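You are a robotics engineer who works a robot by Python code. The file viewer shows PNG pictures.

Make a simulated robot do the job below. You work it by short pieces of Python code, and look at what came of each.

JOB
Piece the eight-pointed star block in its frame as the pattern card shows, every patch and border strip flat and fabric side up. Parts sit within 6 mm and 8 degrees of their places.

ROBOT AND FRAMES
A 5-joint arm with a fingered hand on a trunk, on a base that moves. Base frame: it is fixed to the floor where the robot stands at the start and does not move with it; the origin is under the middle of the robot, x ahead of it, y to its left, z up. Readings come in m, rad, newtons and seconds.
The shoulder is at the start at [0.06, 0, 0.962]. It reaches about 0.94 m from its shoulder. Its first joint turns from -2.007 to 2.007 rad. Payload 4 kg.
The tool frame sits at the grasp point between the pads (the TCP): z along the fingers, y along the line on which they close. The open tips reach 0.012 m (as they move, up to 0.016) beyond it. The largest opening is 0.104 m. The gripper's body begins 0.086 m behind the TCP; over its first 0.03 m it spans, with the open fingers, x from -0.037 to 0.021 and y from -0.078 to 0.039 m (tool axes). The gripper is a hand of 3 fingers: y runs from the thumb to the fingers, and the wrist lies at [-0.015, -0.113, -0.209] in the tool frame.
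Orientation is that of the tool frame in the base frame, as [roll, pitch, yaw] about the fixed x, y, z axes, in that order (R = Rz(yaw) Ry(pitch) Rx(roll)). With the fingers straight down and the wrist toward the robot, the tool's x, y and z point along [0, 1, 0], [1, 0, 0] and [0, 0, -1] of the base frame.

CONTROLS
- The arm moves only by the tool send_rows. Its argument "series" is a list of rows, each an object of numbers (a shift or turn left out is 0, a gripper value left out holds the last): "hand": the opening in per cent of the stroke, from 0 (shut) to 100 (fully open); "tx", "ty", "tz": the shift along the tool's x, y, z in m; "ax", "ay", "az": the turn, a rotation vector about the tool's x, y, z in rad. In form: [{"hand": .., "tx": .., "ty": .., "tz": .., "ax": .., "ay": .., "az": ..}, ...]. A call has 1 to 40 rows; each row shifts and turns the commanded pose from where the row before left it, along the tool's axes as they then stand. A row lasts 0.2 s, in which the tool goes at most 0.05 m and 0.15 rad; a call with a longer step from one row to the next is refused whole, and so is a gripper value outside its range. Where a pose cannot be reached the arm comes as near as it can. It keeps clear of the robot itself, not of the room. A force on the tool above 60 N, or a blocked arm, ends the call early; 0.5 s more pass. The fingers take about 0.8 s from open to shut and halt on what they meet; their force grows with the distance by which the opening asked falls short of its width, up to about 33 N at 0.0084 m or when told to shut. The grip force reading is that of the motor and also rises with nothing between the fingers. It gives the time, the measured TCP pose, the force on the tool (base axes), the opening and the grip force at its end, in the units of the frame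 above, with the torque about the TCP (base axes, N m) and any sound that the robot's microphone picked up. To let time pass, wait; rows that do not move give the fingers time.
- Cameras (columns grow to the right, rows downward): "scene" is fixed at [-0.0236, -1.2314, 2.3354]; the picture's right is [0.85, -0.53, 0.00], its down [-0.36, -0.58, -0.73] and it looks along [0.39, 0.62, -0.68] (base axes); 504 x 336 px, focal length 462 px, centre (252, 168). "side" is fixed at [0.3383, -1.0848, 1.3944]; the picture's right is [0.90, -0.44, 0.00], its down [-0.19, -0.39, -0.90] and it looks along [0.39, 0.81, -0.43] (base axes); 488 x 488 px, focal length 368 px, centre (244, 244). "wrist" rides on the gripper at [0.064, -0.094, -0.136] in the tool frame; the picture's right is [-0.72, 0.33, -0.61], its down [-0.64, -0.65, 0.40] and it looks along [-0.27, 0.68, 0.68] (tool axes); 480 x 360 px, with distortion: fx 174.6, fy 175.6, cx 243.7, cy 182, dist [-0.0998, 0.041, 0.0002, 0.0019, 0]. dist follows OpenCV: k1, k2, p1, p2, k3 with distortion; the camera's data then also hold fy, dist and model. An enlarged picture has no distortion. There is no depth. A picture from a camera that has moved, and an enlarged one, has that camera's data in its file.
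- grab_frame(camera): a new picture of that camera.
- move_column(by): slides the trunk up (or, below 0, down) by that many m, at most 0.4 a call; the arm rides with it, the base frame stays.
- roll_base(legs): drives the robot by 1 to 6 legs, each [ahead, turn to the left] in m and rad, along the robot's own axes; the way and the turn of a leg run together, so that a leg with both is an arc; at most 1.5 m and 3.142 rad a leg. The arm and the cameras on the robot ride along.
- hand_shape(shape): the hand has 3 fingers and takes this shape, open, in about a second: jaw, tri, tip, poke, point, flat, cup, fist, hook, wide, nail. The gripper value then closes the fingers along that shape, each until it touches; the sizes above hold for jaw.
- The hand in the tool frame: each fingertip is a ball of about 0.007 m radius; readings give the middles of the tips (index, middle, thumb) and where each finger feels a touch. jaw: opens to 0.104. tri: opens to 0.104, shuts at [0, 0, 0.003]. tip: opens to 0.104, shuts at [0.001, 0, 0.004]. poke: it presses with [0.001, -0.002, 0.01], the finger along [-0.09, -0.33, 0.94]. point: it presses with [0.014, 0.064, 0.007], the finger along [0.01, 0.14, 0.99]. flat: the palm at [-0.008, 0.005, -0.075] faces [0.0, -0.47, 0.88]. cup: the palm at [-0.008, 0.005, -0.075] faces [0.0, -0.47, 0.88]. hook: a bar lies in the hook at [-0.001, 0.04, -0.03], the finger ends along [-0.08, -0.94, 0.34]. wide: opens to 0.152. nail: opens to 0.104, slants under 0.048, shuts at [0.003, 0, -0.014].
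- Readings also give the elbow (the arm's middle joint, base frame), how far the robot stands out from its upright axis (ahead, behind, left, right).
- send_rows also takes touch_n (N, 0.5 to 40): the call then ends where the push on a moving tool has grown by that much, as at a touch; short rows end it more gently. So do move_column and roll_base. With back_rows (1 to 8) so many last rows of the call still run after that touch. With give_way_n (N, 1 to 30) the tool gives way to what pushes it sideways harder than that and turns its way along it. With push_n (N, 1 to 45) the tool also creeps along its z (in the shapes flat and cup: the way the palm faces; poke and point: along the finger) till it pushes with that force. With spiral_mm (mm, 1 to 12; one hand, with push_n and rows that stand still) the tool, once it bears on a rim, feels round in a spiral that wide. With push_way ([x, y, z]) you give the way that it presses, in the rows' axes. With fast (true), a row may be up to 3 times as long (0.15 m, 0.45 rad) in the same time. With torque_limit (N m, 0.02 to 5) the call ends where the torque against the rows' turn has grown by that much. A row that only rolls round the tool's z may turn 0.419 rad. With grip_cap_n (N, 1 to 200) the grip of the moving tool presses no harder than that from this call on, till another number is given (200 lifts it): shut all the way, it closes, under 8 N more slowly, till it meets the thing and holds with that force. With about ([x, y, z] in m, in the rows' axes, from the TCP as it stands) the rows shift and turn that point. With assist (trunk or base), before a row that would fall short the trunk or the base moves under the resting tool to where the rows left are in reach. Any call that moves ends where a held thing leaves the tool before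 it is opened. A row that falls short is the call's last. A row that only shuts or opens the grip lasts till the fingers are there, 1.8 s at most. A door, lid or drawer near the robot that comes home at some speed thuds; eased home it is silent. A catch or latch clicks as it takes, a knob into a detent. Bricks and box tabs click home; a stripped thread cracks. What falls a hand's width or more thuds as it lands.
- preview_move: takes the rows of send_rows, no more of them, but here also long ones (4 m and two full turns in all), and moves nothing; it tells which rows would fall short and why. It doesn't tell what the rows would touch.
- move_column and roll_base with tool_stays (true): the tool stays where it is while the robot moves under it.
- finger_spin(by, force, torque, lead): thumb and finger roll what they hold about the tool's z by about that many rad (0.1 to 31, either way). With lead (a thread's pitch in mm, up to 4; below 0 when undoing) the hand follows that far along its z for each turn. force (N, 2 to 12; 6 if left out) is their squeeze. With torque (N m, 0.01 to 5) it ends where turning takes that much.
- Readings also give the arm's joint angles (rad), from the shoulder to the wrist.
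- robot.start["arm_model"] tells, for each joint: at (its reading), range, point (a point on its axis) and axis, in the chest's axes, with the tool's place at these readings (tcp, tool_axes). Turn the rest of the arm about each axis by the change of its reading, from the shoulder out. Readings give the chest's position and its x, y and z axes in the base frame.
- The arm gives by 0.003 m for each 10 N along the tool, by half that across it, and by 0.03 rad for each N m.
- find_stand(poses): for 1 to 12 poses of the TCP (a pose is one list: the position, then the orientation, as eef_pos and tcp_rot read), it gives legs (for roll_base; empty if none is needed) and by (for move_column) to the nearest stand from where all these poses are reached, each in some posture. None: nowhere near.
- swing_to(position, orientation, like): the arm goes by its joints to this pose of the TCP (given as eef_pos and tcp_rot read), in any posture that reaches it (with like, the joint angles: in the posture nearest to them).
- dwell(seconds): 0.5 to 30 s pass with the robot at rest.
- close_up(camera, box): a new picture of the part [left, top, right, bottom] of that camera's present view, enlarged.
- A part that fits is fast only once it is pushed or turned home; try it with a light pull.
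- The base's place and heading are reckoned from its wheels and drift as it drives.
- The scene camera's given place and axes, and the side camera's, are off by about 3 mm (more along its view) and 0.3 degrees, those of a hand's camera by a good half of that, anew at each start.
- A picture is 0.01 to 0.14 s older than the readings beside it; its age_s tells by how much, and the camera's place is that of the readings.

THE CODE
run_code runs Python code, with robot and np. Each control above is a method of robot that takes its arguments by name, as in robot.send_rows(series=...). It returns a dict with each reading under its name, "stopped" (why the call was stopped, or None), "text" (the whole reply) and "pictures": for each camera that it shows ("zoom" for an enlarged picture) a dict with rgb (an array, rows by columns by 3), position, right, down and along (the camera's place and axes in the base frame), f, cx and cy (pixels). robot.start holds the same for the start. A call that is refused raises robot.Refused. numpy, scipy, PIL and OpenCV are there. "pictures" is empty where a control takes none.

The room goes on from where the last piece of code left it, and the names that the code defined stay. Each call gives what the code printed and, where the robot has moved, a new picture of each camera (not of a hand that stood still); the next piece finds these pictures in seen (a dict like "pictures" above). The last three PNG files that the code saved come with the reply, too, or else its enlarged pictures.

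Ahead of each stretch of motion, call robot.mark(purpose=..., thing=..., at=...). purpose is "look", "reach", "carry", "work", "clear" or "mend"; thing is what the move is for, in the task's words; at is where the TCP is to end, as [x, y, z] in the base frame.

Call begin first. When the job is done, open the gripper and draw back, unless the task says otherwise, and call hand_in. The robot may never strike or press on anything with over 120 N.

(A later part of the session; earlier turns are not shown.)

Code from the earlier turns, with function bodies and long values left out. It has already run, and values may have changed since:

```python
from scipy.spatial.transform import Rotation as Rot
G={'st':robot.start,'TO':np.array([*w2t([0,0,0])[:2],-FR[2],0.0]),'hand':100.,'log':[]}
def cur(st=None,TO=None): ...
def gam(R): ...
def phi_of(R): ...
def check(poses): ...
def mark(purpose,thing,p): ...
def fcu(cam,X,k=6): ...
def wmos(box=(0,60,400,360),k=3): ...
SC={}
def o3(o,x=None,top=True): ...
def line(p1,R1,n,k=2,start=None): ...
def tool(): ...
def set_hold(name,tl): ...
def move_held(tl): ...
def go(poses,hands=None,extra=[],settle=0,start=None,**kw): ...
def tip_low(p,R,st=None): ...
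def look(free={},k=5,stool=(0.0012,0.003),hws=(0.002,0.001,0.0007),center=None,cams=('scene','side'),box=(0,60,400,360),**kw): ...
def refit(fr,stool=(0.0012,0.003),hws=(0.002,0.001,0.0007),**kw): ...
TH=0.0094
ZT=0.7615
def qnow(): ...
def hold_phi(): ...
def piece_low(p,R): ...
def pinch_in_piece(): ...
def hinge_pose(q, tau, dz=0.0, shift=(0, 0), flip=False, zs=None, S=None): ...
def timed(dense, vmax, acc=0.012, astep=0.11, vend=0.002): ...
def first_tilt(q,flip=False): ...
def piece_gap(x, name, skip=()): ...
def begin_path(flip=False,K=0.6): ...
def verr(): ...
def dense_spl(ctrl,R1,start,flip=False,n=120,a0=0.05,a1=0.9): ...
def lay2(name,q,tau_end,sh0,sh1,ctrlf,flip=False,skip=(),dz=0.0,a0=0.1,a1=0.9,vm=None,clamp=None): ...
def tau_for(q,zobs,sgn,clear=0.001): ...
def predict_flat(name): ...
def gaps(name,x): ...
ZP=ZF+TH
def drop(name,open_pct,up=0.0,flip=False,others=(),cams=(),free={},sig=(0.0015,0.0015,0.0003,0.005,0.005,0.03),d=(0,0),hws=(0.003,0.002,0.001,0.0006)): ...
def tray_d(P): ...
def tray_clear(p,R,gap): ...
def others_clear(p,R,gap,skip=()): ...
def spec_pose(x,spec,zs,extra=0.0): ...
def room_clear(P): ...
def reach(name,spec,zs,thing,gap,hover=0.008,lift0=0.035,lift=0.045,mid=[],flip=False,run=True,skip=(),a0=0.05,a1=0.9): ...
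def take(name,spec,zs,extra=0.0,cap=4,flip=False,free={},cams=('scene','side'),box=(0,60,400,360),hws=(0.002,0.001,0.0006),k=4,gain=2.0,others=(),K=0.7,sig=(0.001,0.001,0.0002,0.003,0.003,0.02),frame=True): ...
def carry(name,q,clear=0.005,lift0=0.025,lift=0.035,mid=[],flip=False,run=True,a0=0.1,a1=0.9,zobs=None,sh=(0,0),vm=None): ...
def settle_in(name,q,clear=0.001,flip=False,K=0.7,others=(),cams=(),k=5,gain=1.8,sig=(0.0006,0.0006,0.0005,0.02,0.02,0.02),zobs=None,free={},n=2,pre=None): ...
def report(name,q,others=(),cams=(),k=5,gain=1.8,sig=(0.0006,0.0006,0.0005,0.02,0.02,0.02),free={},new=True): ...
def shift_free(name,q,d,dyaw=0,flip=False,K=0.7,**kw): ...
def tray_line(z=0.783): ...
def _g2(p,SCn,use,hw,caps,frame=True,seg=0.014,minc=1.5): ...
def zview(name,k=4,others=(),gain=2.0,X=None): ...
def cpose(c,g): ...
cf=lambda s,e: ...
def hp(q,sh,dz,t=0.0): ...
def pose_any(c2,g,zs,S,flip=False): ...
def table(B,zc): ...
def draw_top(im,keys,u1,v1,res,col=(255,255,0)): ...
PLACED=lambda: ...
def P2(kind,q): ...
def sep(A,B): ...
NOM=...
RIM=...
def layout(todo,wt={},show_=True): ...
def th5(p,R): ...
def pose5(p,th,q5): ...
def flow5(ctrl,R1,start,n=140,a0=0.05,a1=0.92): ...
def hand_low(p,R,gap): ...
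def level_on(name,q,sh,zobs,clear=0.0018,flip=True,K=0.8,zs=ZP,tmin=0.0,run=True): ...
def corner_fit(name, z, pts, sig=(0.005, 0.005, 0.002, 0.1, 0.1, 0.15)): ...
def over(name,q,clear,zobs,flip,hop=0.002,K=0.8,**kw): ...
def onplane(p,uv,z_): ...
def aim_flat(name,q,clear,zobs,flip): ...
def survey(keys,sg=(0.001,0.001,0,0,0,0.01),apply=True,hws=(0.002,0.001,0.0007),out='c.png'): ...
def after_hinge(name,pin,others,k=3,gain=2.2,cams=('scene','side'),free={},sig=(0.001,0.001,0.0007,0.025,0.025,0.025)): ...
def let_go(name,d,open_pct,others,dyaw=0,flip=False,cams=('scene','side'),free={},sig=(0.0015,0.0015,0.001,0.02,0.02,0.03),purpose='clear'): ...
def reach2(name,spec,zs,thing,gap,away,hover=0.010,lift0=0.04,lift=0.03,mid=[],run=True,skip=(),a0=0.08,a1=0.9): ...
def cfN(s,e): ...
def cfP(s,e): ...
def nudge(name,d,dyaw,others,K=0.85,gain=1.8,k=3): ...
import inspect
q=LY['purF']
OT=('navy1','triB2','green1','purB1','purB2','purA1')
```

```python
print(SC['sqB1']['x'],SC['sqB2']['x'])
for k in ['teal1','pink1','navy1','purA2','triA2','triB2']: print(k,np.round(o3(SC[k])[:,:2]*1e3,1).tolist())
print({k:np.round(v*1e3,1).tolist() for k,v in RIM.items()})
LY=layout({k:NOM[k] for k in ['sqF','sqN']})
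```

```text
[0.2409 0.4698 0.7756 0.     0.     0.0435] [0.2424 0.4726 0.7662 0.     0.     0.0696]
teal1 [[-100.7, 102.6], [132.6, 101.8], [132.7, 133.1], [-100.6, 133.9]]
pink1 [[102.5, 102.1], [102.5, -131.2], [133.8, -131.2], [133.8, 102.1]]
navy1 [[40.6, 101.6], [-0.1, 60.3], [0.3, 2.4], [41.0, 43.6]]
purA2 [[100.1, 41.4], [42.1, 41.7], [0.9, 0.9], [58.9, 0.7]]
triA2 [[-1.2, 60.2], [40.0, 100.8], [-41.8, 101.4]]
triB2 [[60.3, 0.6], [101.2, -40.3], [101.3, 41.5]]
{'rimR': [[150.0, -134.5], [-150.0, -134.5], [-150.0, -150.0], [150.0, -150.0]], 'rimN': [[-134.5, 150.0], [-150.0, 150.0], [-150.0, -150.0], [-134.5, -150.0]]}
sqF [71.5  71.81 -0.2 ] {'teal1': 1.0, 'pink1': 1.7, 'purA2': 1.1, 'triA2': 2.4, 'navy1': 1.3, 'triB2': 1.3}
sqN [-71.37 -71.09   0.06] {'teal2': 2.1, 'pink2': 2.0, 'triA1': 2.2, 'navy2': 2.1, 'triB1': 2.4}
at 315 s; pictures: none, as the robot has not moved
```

```python
from PIL import Image
ims=[]
for cm in ('scene','side'):
    pc=fcu(cm,np.array([0.235,0.465,0.77]),6);ims.append(pc)
print(ims[0].keys() if hasattr(ims[0],'keys') else type(ims[0]))
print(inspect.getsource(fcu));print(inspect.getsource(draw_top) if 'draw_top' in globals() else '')
SQF=(np.array([0,-0.018]),0.0)
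G['fine']=('sqB1',)
poses=reach2('sqB1',SQF,ZT+TH,'cream square patch',0.067,(0,0),hover=0.016,lift0=0.04,lift=0.03,run=False)
print(len(poses),poses[-1][0],np.degrees(gam(poses[-1][1])))
```

```text
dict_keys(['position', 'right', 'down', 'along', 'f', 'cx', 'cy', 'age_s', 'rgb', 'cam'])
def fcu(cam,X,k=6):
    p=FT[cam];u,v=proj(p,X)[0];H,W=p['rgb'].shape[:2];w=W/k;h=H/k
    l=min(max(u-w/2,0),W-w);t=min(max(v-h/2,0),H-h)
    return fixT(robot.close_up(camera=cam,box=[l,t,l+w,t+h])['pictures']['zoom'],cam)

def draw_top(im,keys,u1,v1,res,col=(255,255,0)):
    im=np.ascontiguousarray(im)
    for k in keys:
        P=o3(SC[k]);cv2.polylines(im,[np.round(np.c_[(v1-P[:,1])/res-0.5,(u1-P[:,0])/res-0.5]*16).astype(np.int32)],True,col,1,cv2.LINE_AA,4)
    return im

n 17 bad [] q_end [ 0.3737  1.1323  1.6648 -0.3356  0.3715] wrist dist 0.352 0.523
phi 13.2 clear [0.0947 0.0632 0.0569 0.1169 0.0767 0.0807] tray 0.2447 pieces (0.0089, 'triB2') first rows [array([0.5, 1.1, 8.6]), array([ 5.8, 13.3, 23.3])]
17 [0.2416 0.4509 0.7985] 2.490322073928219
at 315 s; pictures: 2237_zoom.png, 2238_zoom.png
```

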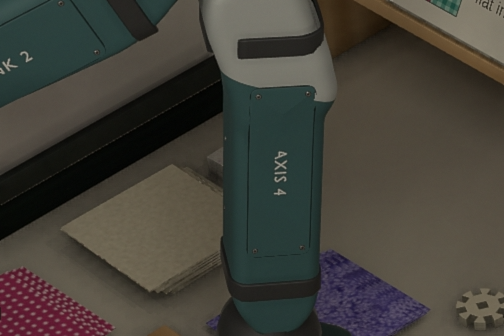

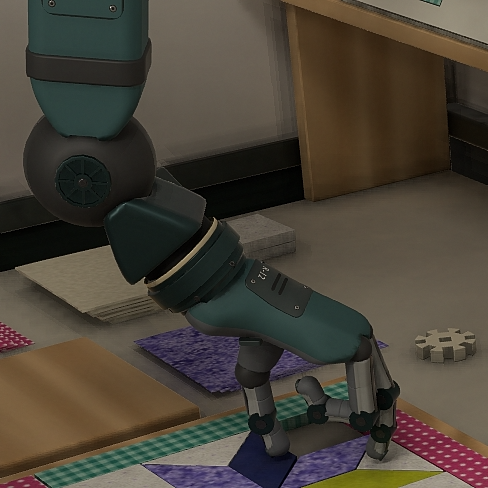

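```python
poses=reach2('sqB1',SQF,ZT+TH,'cream corner square patch',0.067,(0,0),hover=0.016,lift0=0.04,lift=0.03,run=True)
G['pics']=[wmos((0,0,400,360))]+[fcu(cm,SC['sqB1']['x'][:3],6) for cm in ('scene','side')]
zview('sqB1',k=4,gain=2.0,others=('sqB2',))
```

```text
n 17 bad [] q_end [ 0.3737  1.1323  1.6648 -0.3356  0.3715] wrist dist 0.352 0.523
phi 13.2 clear [0.0947 0.0632 0.0569 0.1169 0.0767 0.0807] tray 0.2447 pieces (0.0089, 'triB2') first rows [array([0.5, 1.1, 8.6]), array([ 5.8, 13.3, 23.3])]
t 319.8 stop None p [0.2393 0.4505 0.7928] gam 2.62 phi 12.89 al 0.14 F [-0.2, 0.3, -0.1] gap 0.0661 grip 0.0
   tips [[-0.0003, 0.0414, 0.0029], [-0.009, -0.005, -0.047], [-0.0002, -0.0411, 0.0026]] chest z 1.2097 {}
   err mm [-2.34 -0.38 -5.67] deg [-0.32  0.13  0.13]
at 320 s; pictures: scene, wrist, side, a.png
```

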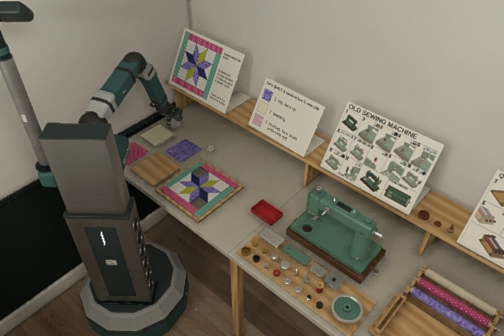

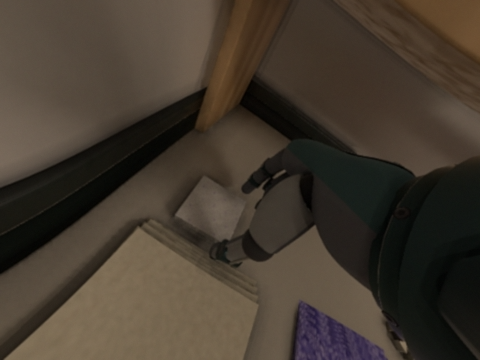

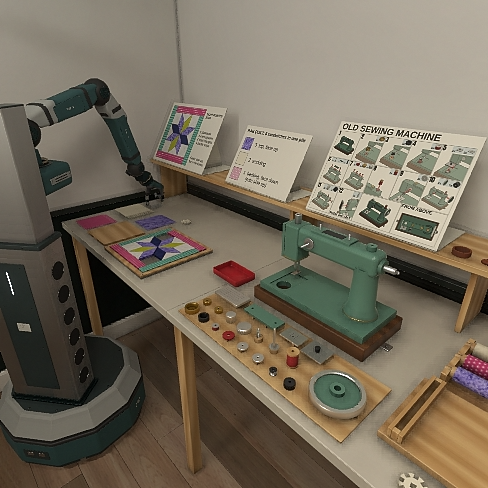

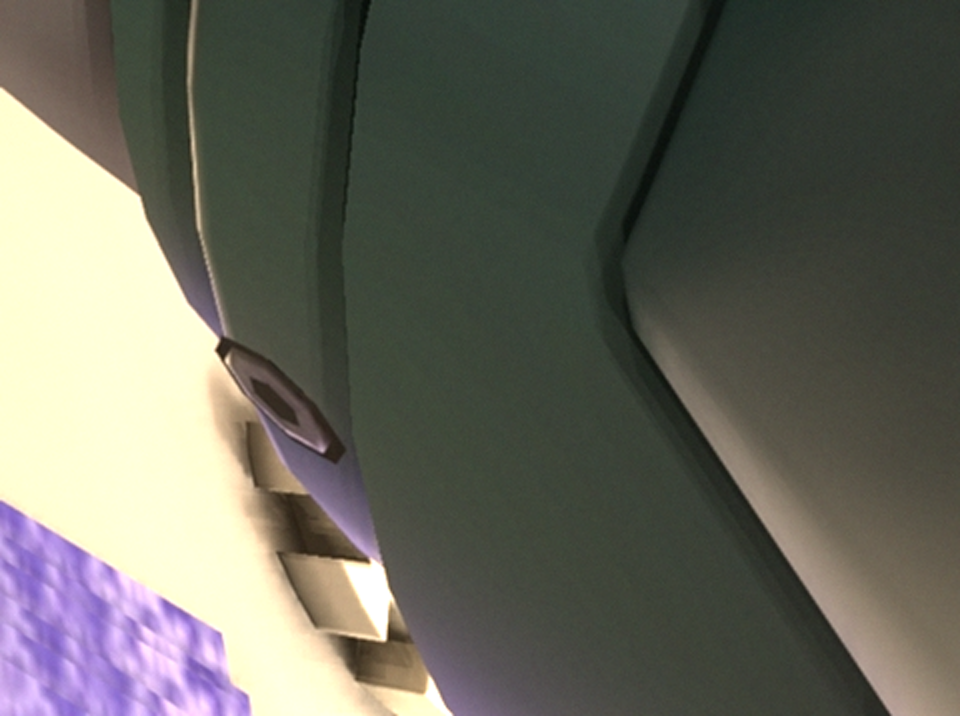

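```python
G['fine']=('sqB1','sqB2')
look(free={'sqB1':[0.002,0.002,0.0002,0.002,0.002,0.04],'sqB2':[0.002,0.002,0.0002,0.002,0.002,0.04]},k=6,center=SC['sqB1']['x'][:3],box=(60,60,400,340),hws=(0.003,0.002,0.001,0.0007))
verr();zview('sqB1',k=4,gain=2.6,others=('sqB2',))
```

```text
obs [49, 15, 24] med res 0.31
   sqB1 [240.15 470.02 775.67  -0.01  -0.04   2.62] moved [-0.77  0.18  0.07 -0.01 -0.04  0.13] sd [0.34 0.31 0.15 0.11 0.11 0.28] n [35, 10, 16]
   sqB2 [244.05 471.39 766.14  -0.    -0.     2.65] moved [ 1.69 -1.23 -0.06 -0.   -0.   -1.33] sd [0.36 0.31 0.17 0.11 0.11 0.36] n [14, 5, 8]
   tool [240.4  448.06 793.14] moved [ 1.1  -2.43  0.34  0.   -0.03 -0.02] sd [0.38 0.31 0.37 0.17 0.16 0.17]
   vision-aim [-1.24 -2.81 -5.34] [-0.31  0.11  0.11]
at 320 s; pictures: b.png, a.png
```

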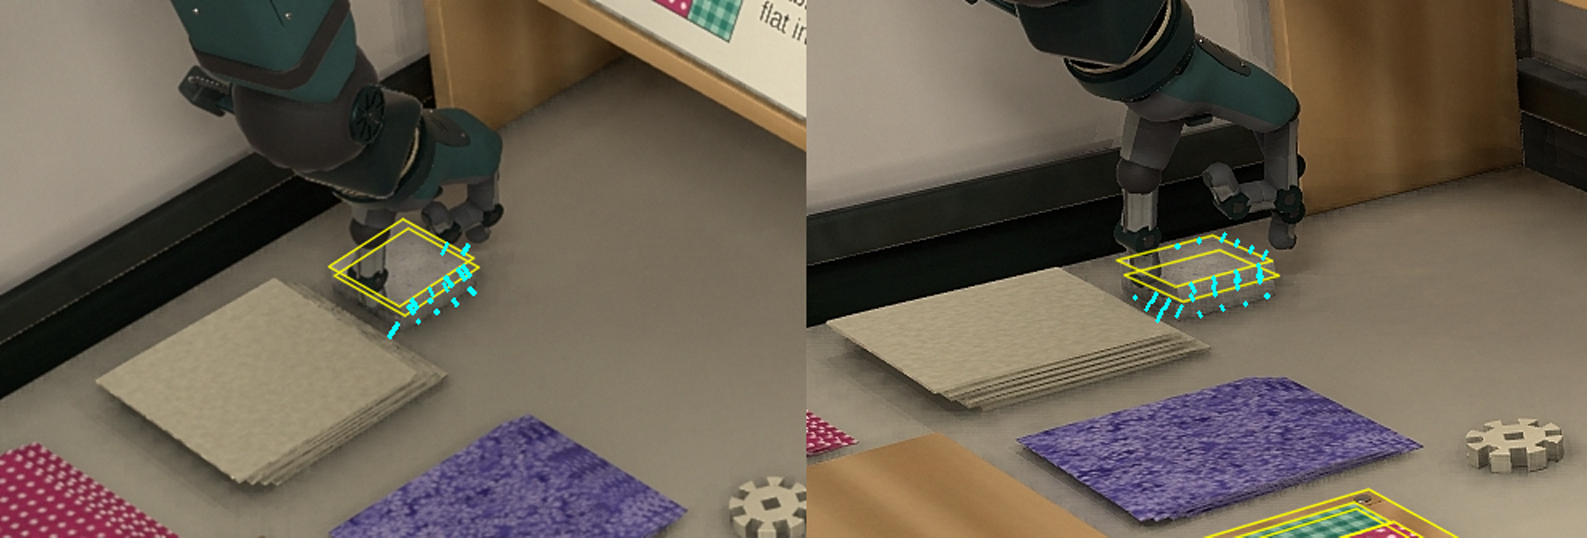

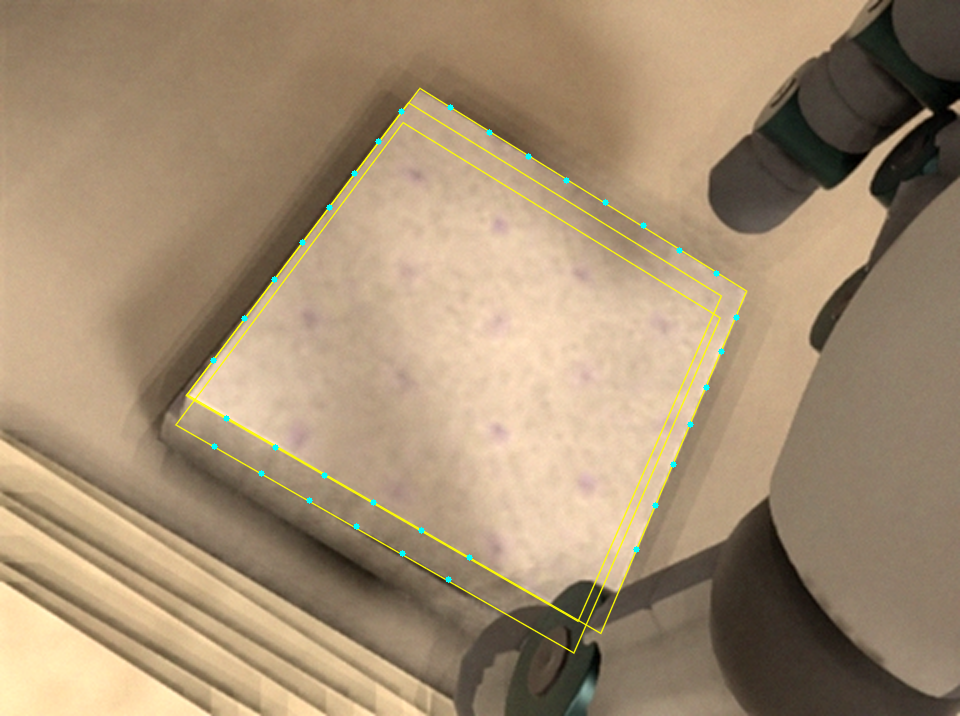

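```python
SC['sqB2']['x'][:2]=[0.242,0.4712];SC['sqB2']['x'][5]=np.radians(3.0)
G['fine']=('sqB1',)
p1,R1,ph=spec_pose(SC['sqB1']['x'],SQF,ZT+TH,0.0);print(np.round((p1-tool()[0])*1e3,1))
take('sqB1',SQF,ZT+TH,0.0,cap=4,box=(60,60,400,340),K=0.85,gain=2.6)
```

```text
[  0.5   3.  -10.7]
t 321.7 stop None p [0.2385 0.4558 0.7832] gam 2.83 phi 13.06 al 0.31 F [0.1, 0.0, 0.0] gap 0.0561 grip 4.0
   tips [[0.0002, 0.0351, 0.004], [-0.0089, -0.0041, -0.0493], [0.0008, -0.0346, 0.0032]] chest z 1.2097 {'touch': [[0.0, 0.0309, 0.004], None, [0.0002, -0.0286, 0.0032]]}
   err mm [-2.4   4.75  0.72] deg [-0.07  0.31  0.21]
obs [16, 8, 12] med res 0.45
   sqB1 [237.92 471.23 775.75  -0.09  -0.07   2.74] moved [ 1.28  1.38  0.08 -0.08 -0.03  0.12] sd [0.49 0.37 0.16 0.16 0.16 0.62] n [16, 8, 12]
   tool [238.37 455.61 783.34] moved [ 0.08 -0.17  0.23  0.   -0.01 -0.  ] sd [0.44 0.37 0.39 0.11 0.11 0.11]
   vision-aim [-2.55  4.56  0.86] [-0.07  0.3   0.21]
   in hand [13.5   0.36 10.92] hold_phi 13.2 tips above its bottom [1.4 1.8] pinch in piece [ -0.2 -14.6   3.8] 0.1
at 322 s; pictures: scene, wrist, side, b.png, a.png
```

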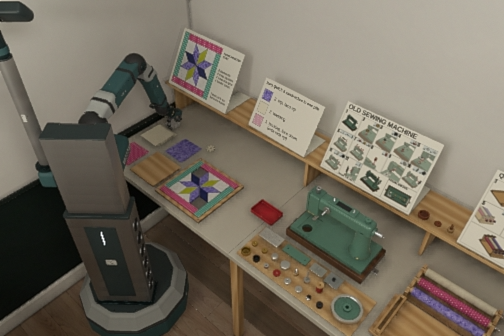

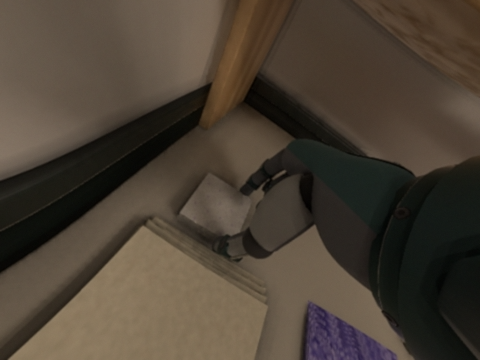

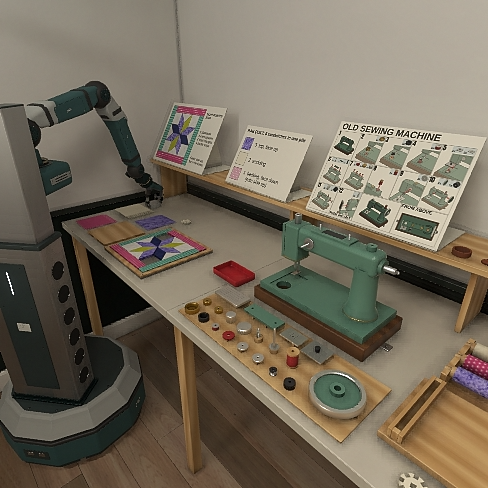

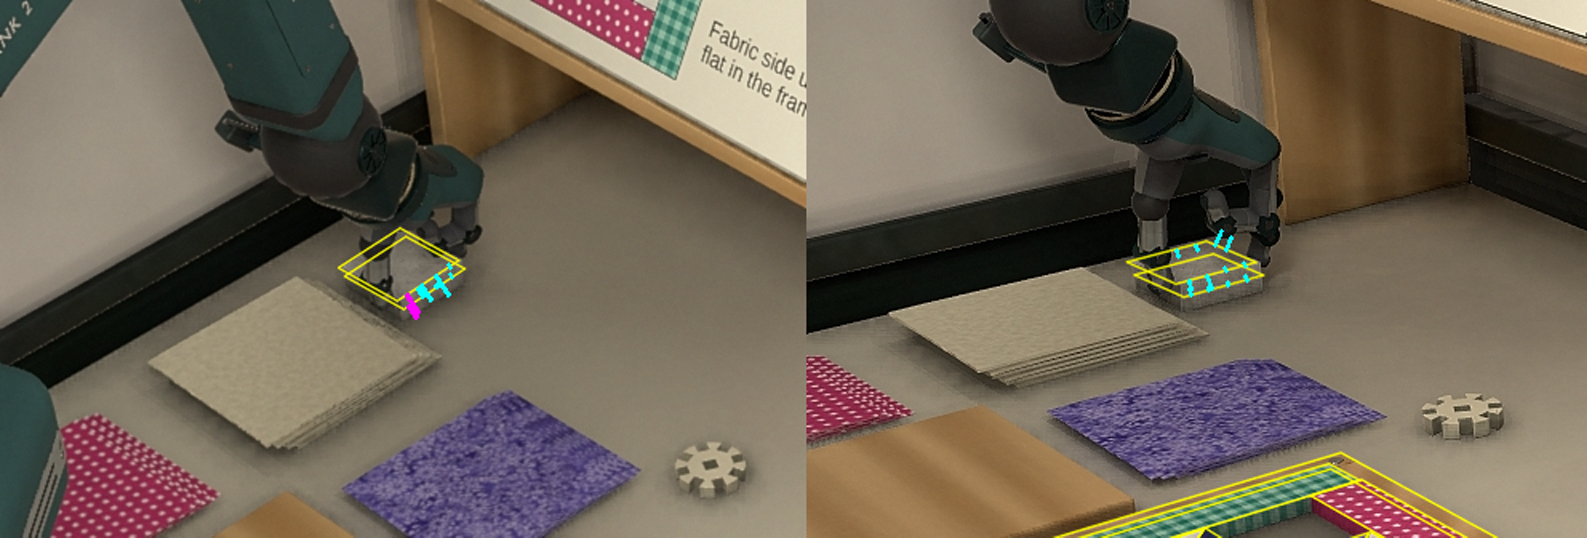

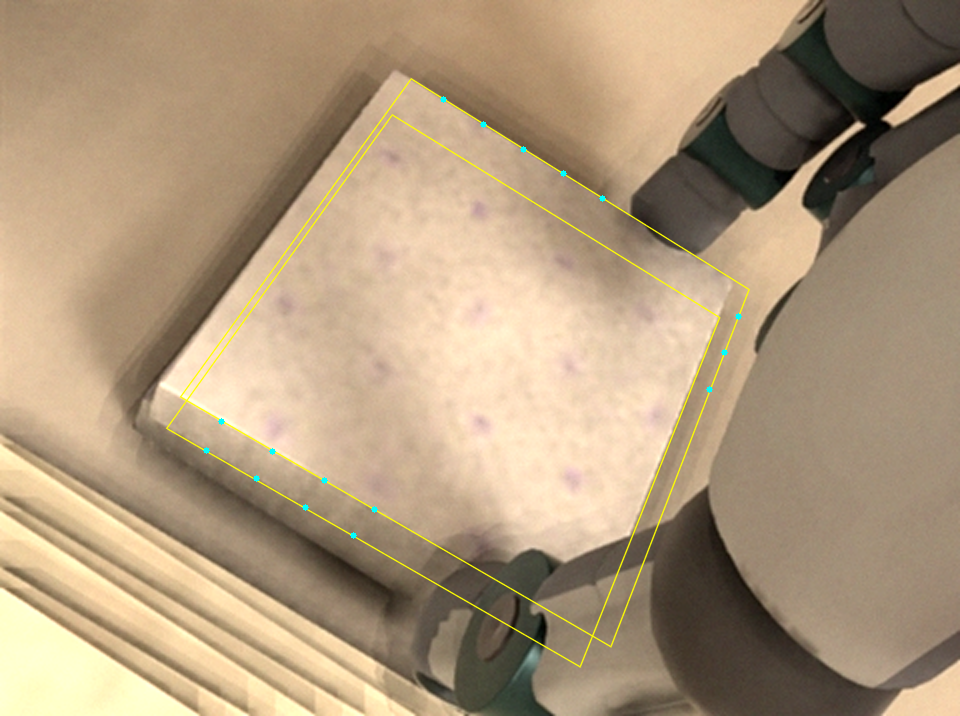

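```python
p,R=cur();tl=(p+np.array([0.0011,-0.0026,0.0003]),R)
SC['sqB1']['x']=np.array([0.2389,0.4705,ZT+1.5*TH,0,0,np.radians(2.7)])
refit({'sqB1':[0.001,0.001,0.0002,0.003,0.003,0.02]},stool=(0.0008,0.002),hws=(0.0015,0.001,0.0006),tool=tl);set_hold('sqB1',tool());verr()
print('   in hand',np.round(G['inhand'][0]*1e3,2),'hold_phi %.1f'%hold_phi(),'pinch in piece',np.round(pinch_in_piece()[0]*1e3,1),np.round(np.rad2deg(np.arctan2(*pinch_in_piece()[1][1::-1])),1));zview('sqB1',k=4,gain=2.6)
```

```text
obs [28, 9, 12] med res 0.22
   sqB1 [239.57 471.34 775.72  -0.09  -0.05   2.65] moved [ 0.67  0.84  0.12 -0.09 -0.05 -0.05] sd [0.41 0.38 0.16 0.16 0.16 0.3 ] n [27, 9, 12]
   tool [240.08 452.88 783.45] moved [ 0.45 -0.32 -0.05  0.    0.    0.  ] sd [0.43 0.39 0.37 0.11 0.11 0.11]
   vision-aim [-0.84  1.83  0.97] [-0.07  0.31  0.21]
   in hand [16.23  0.45 11.7 ] hold_phi 13.2 pinch in piece [ -0.3 -17.5   3.9] 0.2
at 322 s; pictures: b.png, a.png
```

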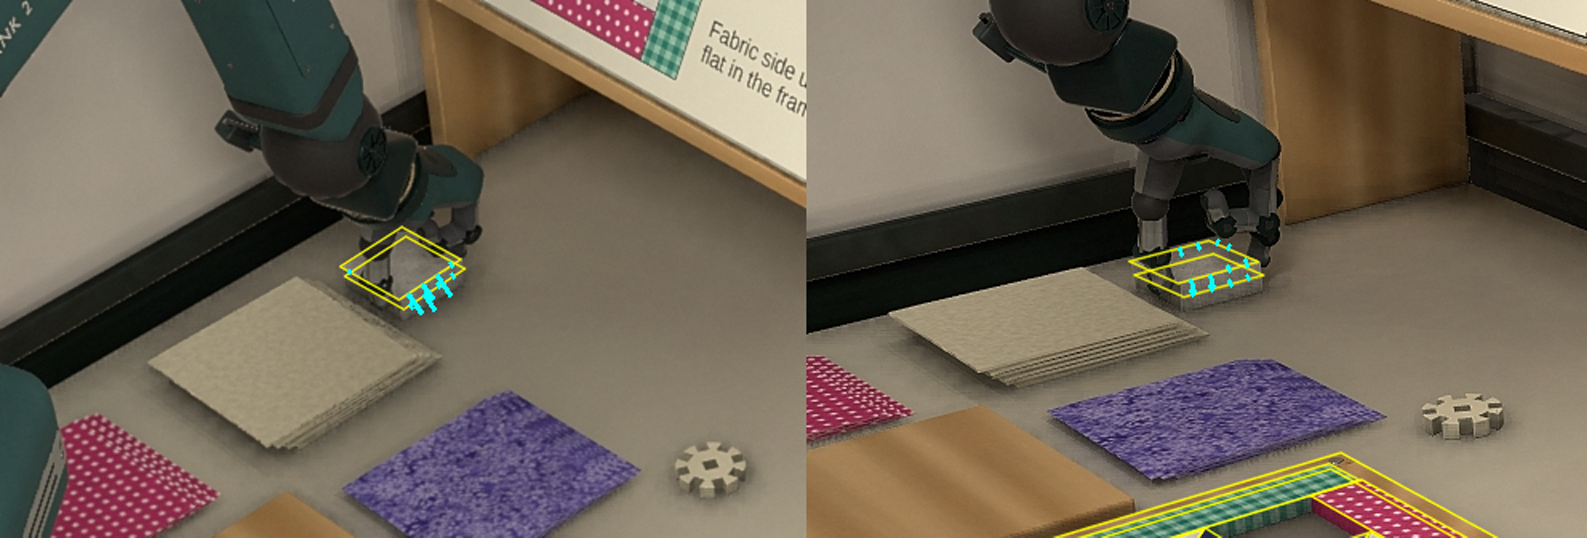

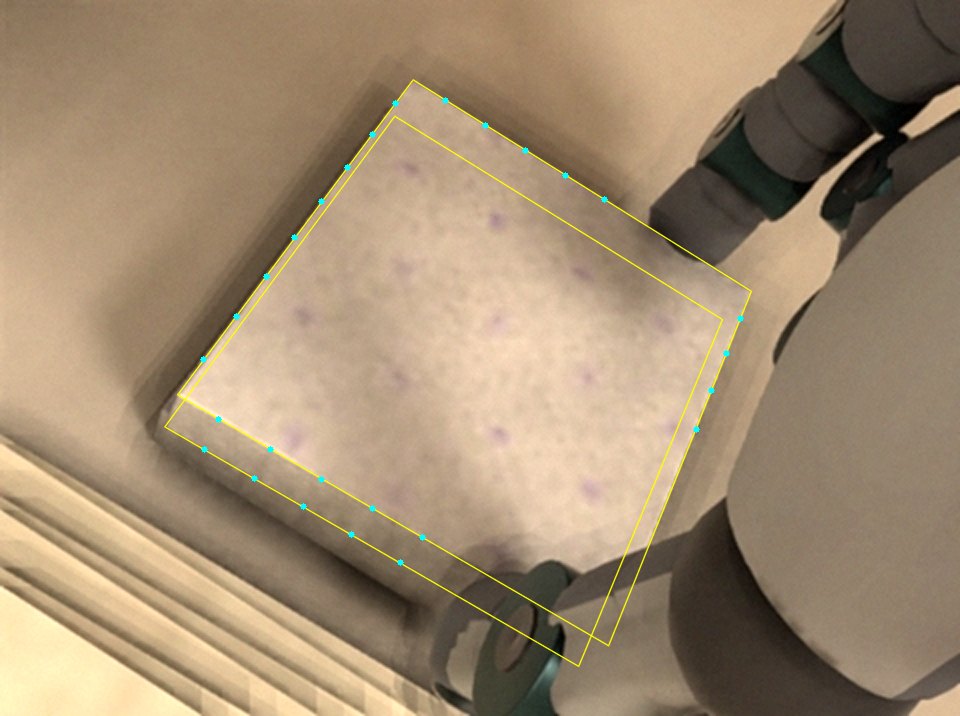

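```python
q=LY['sqF'].copy();print(q,np.degrees(first_tilt(q)))
def cfS(s,e):
    d=e-s;d[2]=0
    return [s+[0,0,0.03],s+[0,0,0.06]+d*0.12,e+[0,0,0.035]-d*0.15,e+[0,0,0.016]]
poses=lay2('sqB1',q,1.0,(0,-0.008),(0,-0.008),cfS,dz=TH+0.007,a0=0.15,a1=0.9)
print(len(poses),np.round(poses[-1][0],4),np.degrees(gam(poses[-1][1])),np.degrees(phi_of(poses[-1][1])));print(np.round(piece_low(*poses[-1]),4))
te=tau_for(q,(ZP,ZP+0.0018),-1,0.001);print('release tilt',np.degrees(te))
for t in (-32,-25,-20,-16,-14):
    for sh in (-0.005,):
        a=hinge_pose(q,np.radians(t),0,(0,sh));print(t,np.round(a[0],4),np.round(np.degrees(phi_of(a[1])),1),np.round(np.array(tip_low(*a[:2]))-ZP,4),piece_gap(a[2],'sqB1'),others_clear(*a[:2],0.056,('sqB1',)),others_clear(*a[:2],0.067,('sqB1',)))
```

```text
[ 0.0715  0.0718 -0.0035] -30.45335915520074
tilt -30.5 gap on the way (np.float64(0.00628673324120288), 'navy1') on the arc (np.float64(0.006953485306955387), 'navy1') room 0.0690
n 16 bad [] q_end [ 1.1064  0.9366  2.2943 -0.7983 -0.498 ] wrist dist 0.345 0.525
clear [0.0949 0.0596 0.0554 0.1173 0.0755 0.0795] tips end [0.8096 0.8093]
16 [0.0711 0.0583 0.8205] -0.20622496900068574 -18.117461794885887
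[[0.1009 0.0924 0.7854]
 [0.0426 0.0926 0.785 ]
 [0.0423 0.0428 0.8152]
 [0.1006 0.0426 0.8157]]
release tilt -14.004350224221138
-32 [0.0711 0.0621 0.8051] -17.7 [0.0155 0.0152] (np.float64(0.0010029397701686038), 'teal1') (0.0138, 'navy1') (0.0138, 'navy1')
-25 [0.0711 0.0585 0.8006] -18.1 [0.011  0.0107] (np.float64(0.0015761678186968983), 'navy1') (0.0092, 'navy1') (0.0092, 'navy1')
-20 [0.0711 0.0562 0.7971] -18.4 [0.0075 0.0072] (np.float64(0.0015079339986632384), 'navy1') (0.0058, 'navy1') (0.0058, 'navy1')
-16 [0.0711 0.0547 0.7942] -18.6 [0.0046 0.0043] (np.float64(0.0014395319982965504), 'navy1') (0.0029, 'navy1') (0.0029, 'navy1')
-14 [0.0711 0.054  0.7927] -18.6 [0.0031 0.0028] (np.float64(0.0013942772420029378), 'navy1') (0.0014, 'navy1') (0.0014, 'navy1')
at 322 s; pictures: none, as the robot has not moved
```

```python
poses=lay2('sqB1',q,1.0,(0,-0.008),(0,-0.008),cfS,dz=TH+0.007,a0=0.15,a1=0.9)
mark('carry',G['thing'],hinge_pose(q,np.radians(-14),0,(0,-0.002))[0]);go(poses,settle=1)
OT=('navy1','teal1','pink1','purA2','triA2','triB2')
report('sqB1',q,others=OT,cams=('scene','side'),k=4,sig=(0.0008,0.0008,0.0006,0.03,0.02,0.02))
```

```text
tilt -30.5 gap on the way (np.float64(0.00628673324120288), 'navy1') on the arc (np.float64(0.006953485306955387), 'navy1') room 0.0690
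n 16 bad [] q_end [ 1.1064  0.9366  2.2943 -0.7983 -0.498 ] wrist dist 0.345 0.525
clear [0.0949 0.0596 0.0554 0.1173 0.0755 0.0795] tips end [0.8096 0.8093]
t 325.3 stop None p [0.0698 0.0595 0.8231] gam -0.15 phi -18.16 al -0.03 F [-0.2, -1.1, 0.3] gap 0.0558 grip 4.2
   tips [[0.0002, 0.0351, 0.004], [-0.0089, -0.0043, -0.0551], [-0.0008, -0.0349, 0.0029]] chest z 1.2097 {'touch': [[0.0003, 0.0293, 0.0043], None, [-0.0003, -0.0276, 0.0043]]}
   err mm [-1.29  1.29  2.59] deg [-0.05 -0.03  0.05]
obs [285, 12, 13] med res 0.31
   sqB1 [ 70.8   69.75 807.39 -30.97   0.04  -0.08] moved [-0.35 -0.56 -0.06  0.02  0.2   0.33] sd [0.19 0.13 0.18 0.41 0.37 0.31] n [27, 12, 13]
   tool [ 70.72  58.45 823.58] moved [ 0.02  0.01  0.02  0.01  0.02 -0.01] sd [0.05 0.05 0.07 0.02 0.04 0.02]
   reading-vision [-0.93  1.09 -0.48] in hand [15.71  0.08 11.95] change [-0.53 -0.37  0.25] [ 0.08  0.01 -0.33] hold_phi 13.1 
   tips low [0.8125 0.8133] piece low [0.7883 0.7884 0.8184 0.8183]
   vision-aim [-0.36  0.2   3.07] [ 0.29  0.27 -0.21]
   would lie at [70.78 63.17 -0.08] target [71.5  71.81 -0.2 ] {'pink1': 2.49, 'purA2': -7.62, 'navy1': 0.65, 'triB2': -4.36}
at 325 s; pictures: scene, wrist, side, b.png, a.png
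```

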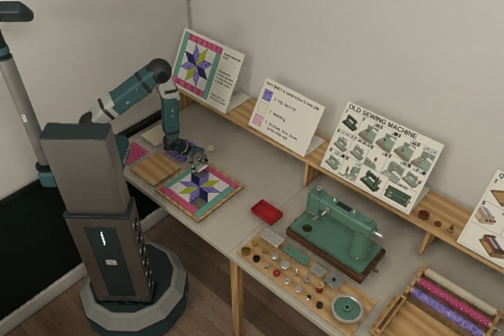

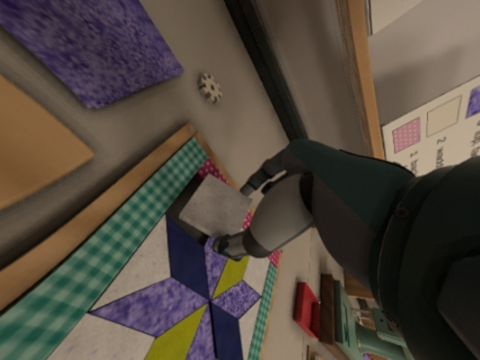

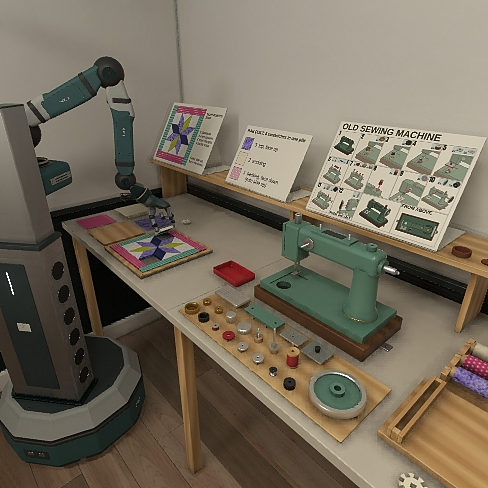

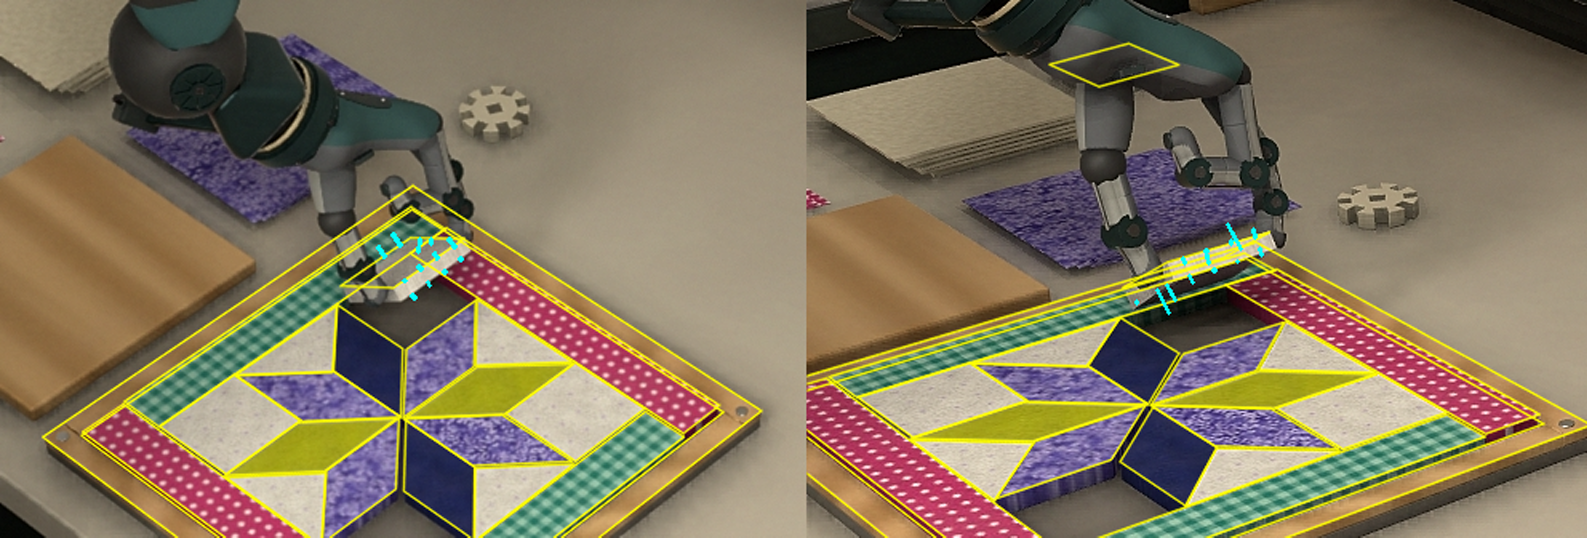

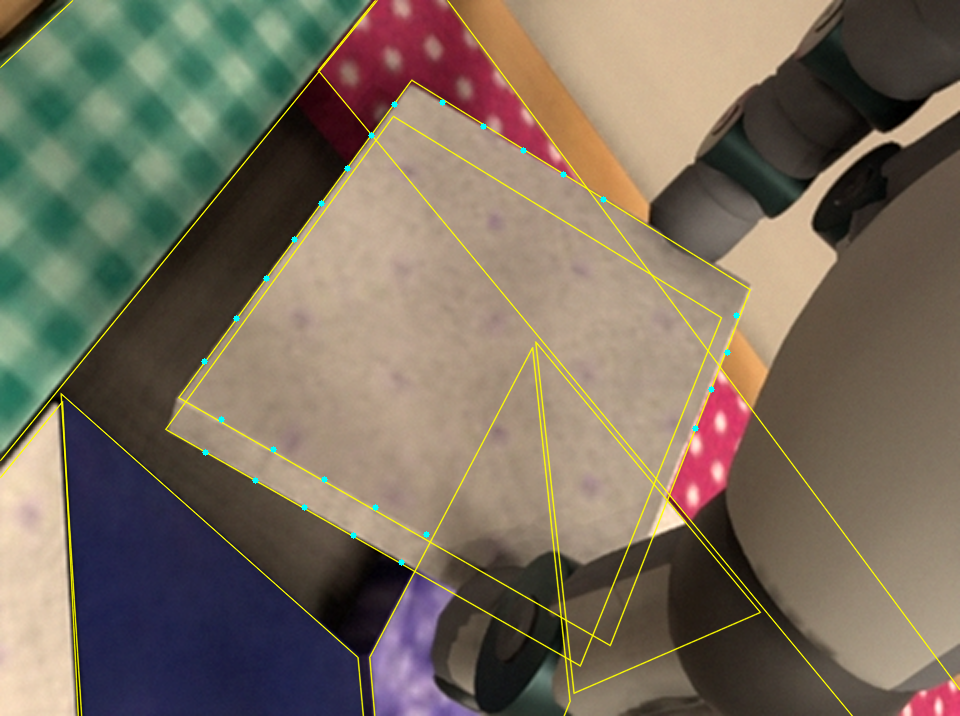

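```python
q=np.array([0.07165,0.0718,np.radians(-0.1)])
t0=first_tilt(q);a=hinge_pose(q,t0,TH-0.003,(0,-0.0072));s0=begin_path(False,0.85);d=a[0]-s0[0];print(np.round(d*1e3,2),np.degrees(t0))
ctrl=[s0[0]+[d[0]*0.8,d[1]*0.8,d[2]*0.35],s0[0]+[d[0],d[1],d[2]*0.7],a[0]]
poses=timed(dense_spl(ctrl,a[1],s0,False,n=40),0.006);assert check(poses);print(len(poses))
mark('carry',G['thing'],hinge_pose(q,np.radians(-14),0,(0,-0.002))[0]);go(poses,settle=1)
report('sqB1',q,others=OT,cams=('scene','side'),k=4,sig=(0.0006,0.0006,0.0005,0.03,0.02,0.02))
```

```text
[  0.81   1.03 -12.68] -30.19176161657288
n 3 bad [] q_end [ 1.1041  0.9691  2.2758 -0.8102 -0.4896] wrist dist 0.355 0.359
3
t 326.3 stop None p [0.0714 0.0625 0.8084] gam -0.16 phi -17.99 al -0.03 F [-0.1, 0.0, -0.2] gap 0.0558 grip 4.5
   tips [[0.0002, 0.0351, 0.004], [-0.0089, -0.0043, -0.0551], [-0.0008, -0.0349, 0.0029]] chest z 1.2097 {'touch': [[0.0, 0.03, 0.0043], None, [0.0007, -0.0277, 0.0043]]}
   err mm [-0.22  3.07 -2.04] deg [-0.21 -0.03  0.29]
obs [283, 12, 13] med res 0.28
   sqB1 [ 72.36  71.49 792.23 -33.1   -1.02  -0.04] moved [ 0.69 -0.55 -0.89 -2.24 -1.01 -0.1 ] sd [0.15 0.1  0.12 0.29 0.3  0.29] n [27, 12, 13]
   tool [ 71.61  60.7  809.29] moved [ 0.01 -0.01  0.01  0.01  0.01 -0.  ] sd [0.04 0.05 0.07 0.02 0.04 0.02]
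   reading-vision [-0.25  1.83 -0.89] in hand [15.47  0.77 12.97] change [-0.24  0.69  1.02] [-0.99 -2.25  0.14] hold_phi 15.4 
   tips low [0.7983 0.799 ] piece low [0.7729 0.7719 0.8037 0.8047]
   vision-aim [ 0.03  1.25 -1.15] [0.08 0.24 0.17]
   would lie at [72.58 64.19 -0.04] target [71.65 71.8  -0.1 ] {'pink1': 0.71, 'purA2': -6.62, 'navy1': 2.46, 'triB2': -4.91}
at 326 s; pictures: scene, wrist, side, b.png, a.png
```

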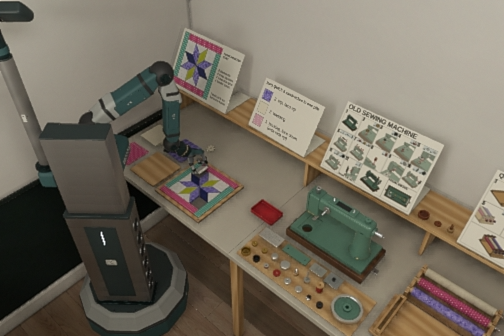

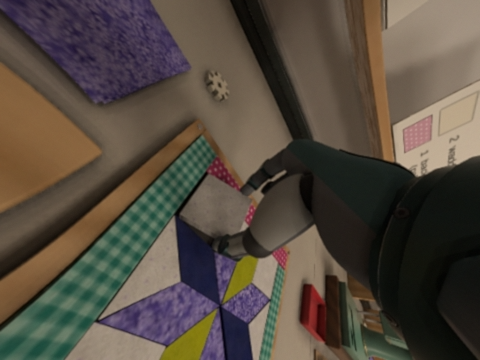

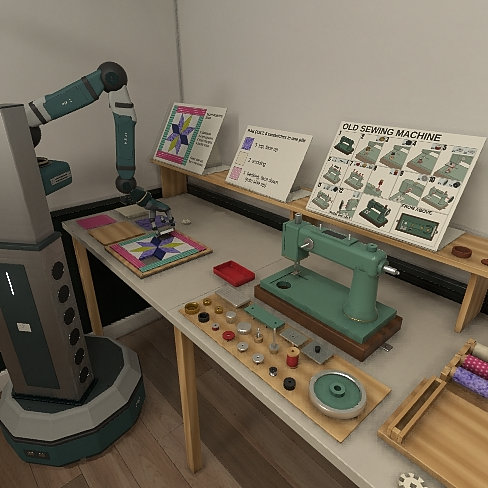

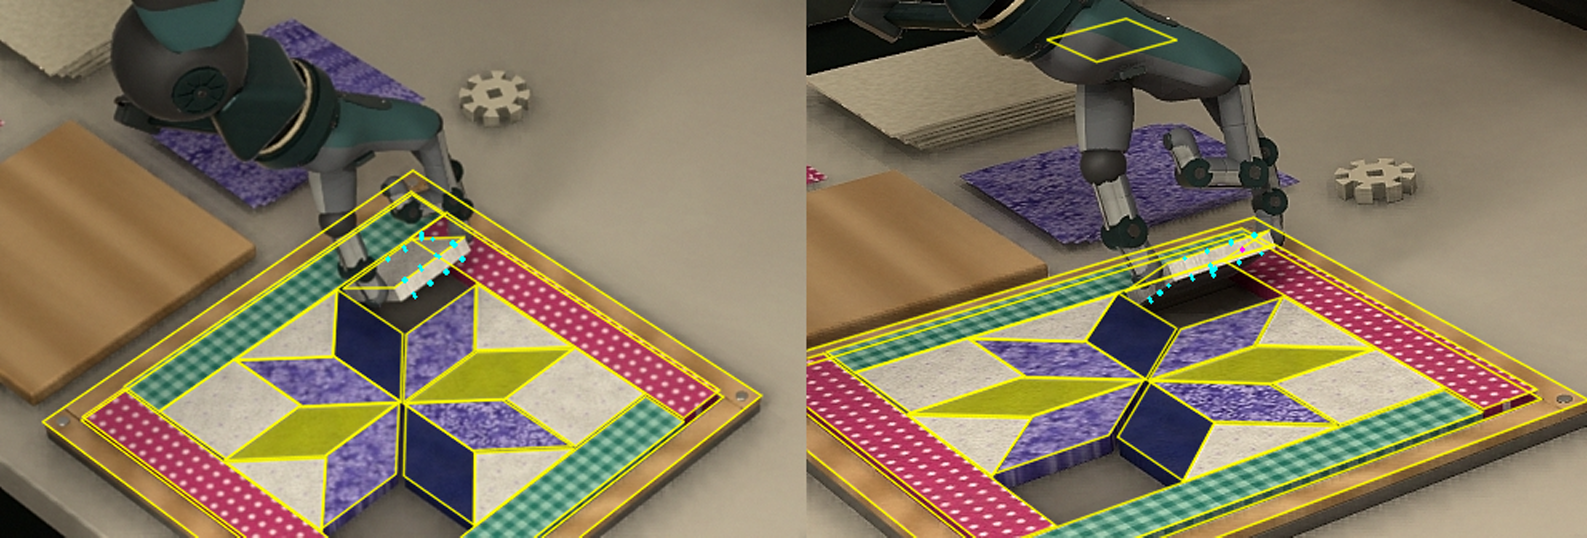

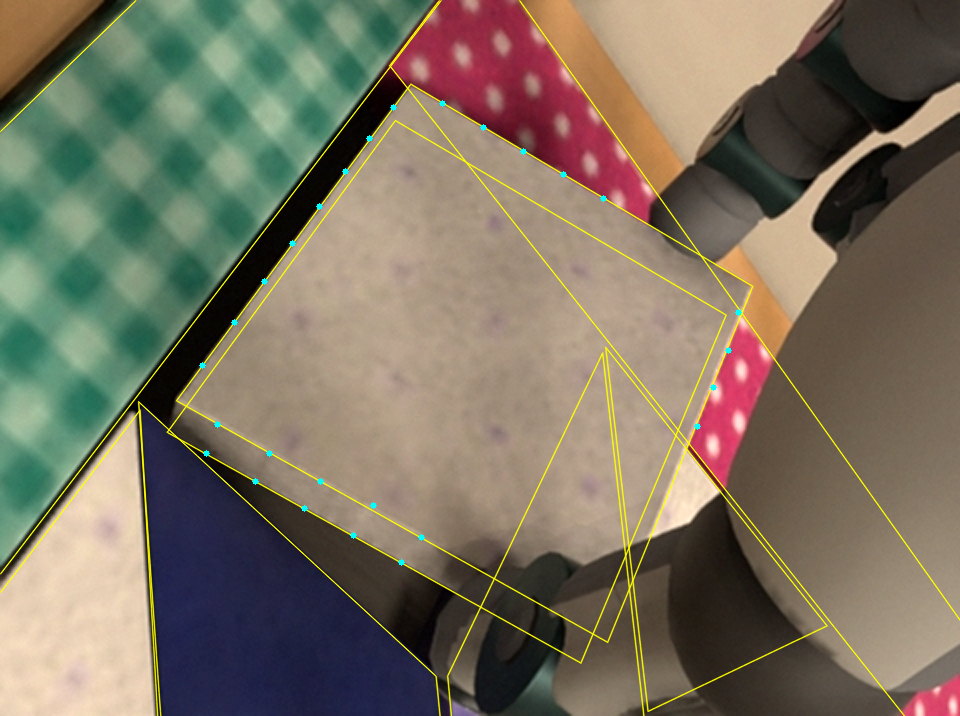

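```python
G['inhand']=(np.array([0.0158,0.0003,0.0120]),Rot.from_rotvec(np.radians([0.7,1.8,-0.1])).as_matrix()@G['inhand'][1]);move_held(tool())
print('hold_phi %.1f'%hold_phi(),np.round(pinch_in_piece()[0]*1e3,1),np.round(o3(SC['sqB1'],top=False),4))
t0=first_tilt(q);te=np.radians(-15.3)
def shv(t,m): return 0.102-TH*np.sin(abs(t))-m-(q[1]+0.02915)
arc=[hinge_pose(q,t0+(te-t0)*f,0.0,(-0.0001,shv(t0+(te-t0)*f,0.003+(0.001-0.003)*f))) for f in np.linspace(0.08,1,15)]
s0=begin_path(False,0.9);print(np.round((arc[0][0]-s0[0])*1e3,2),np.round((arc[-1][0]-s0[0])*1e3,2))
dn=line(arc[0][0],arc[0][1],6,start=s0)+[a[:2] for a in arc[1:]]
poses=timed([s0]+dn,0.005,astep=0.12);assert check(poses);print(len(poses),[np.round((x[0]-s0[0])*1e3,1) for x in poses],np.array(tip_low(*poses[-1]))-ZP,[piece_gap(a[2],'sqB1') for a in arc[::7]])
```

```text
hold_phi 13.6 [ -0.2 -17.2   4.2] [[0.1011 0.0946 0.774 ]
 [0.0428 0.0945 0.7738]
 [0.0427 0.0447 0.804 ]
 [0.101  0.0448 0.8043]]
[-0.32 -0.92 -5.89] [ -0.34  -3.26 -15.58]
n 4 bad [] q_end [ 1.1083  1.0248  2.2438 -0.8361 -0.4981] wrist dist 0.362 0.369
4 [array([-0.2, -0.6, -4. ]), array([-0.3, -1.7, -8. ]), array([ -0.3,  -2.7, -12. ]), array([ -0.3,  -3.3, -15.6])] [0.0043 0.0047] [(np.float64(0.0016382195935947183), 'navy1'), (np.float64(0.001607097709937541), 'navy1'), (np.float64(0.0009196111519104572), 'teal1')]
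at 326 s; pictures: none, as the robot has not moved
```

```python
G['pin']=pinch_in_piece();mark('carry',G['thing'],poses[-1][0]);go(poses,settle=1)
after_hinge('sqB1',G['pin'],OT,k=4,gain=1.8)
print(np.array(tip_low(*tool()))-ZP,np.degrees(SC['sqB1']['x'][3:]))
```

```text
t 327.5 stop None p [0.0699 0.0586 0.7946] gam -0.12 phi -18.45 al -0.30 F [-0.2, -0.7, 0.3] gap 0.0558 grip 4.1
   tips [[0.0002, 0.0351, 0.004], [-0.0089, -0.0043, -0.0551], [-0.0006, -0.0342, 0.0029]] chest z 1.2097 {'touch': [[0.0, 0.03, 0.0037], None, [0.0001, -0.0277, 0.0045]]}
   err mm [-1.34  1.26  0.77] deg [-0.33 -0.3   0.19]
tilt now -15.1
obs [284, 10, 13] med res 0.31
   sqB1 [ 72.43  71.51 781.38 -14.72  -1.04   0.22] moved [ 0.39 -0.24 -0.13  0.43 -1.05  0.48] sd [0.17 0.12 0.13 0.26 0.29 0.35] n [24, 10, 13]
   tool [ 71.7   57.4  793.77] moved [ 0.    0.    0.    0.01  0.01 -0.  ] sd [0.04 0.05 0.06 0.02 0.04 0.02]
   reading-vision [-1.78  1.17  0.83] in hand [17.27  0.63  7.39] change [-0.19  0.39  0.2 ] [-1.19  0.43 -0.27] hold_phi -3.4 
   tips low [0.783  0.7833] piece low [0.77   0.7689 0.7837 0.7848]
   vision-aim [ 0.43  0.09 -0.06] [-0.01 -0.08  0.  ]
[[0.1016 0.0987 0.77  ]
 [0.0433 0.0983 0.7689]
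 [0.0434 0.0419 0.7837]
 [0.1017 0.0423 0.7848]] [72.6  69.29  0.22] {'teal1': 3.31, 'pink1': 0.61, 'purA2': -1.65, 'triA2': 4.07, 'navy1': 2.59, 'triB2': -1.25} (np.float64(0.0007894754899027689), 'pink1')
[0.0043 0.0046] [-14.7142  -1.0427   0.2214]
at 327 s; pictures: scene, wrist, side, b.png, a.png
```

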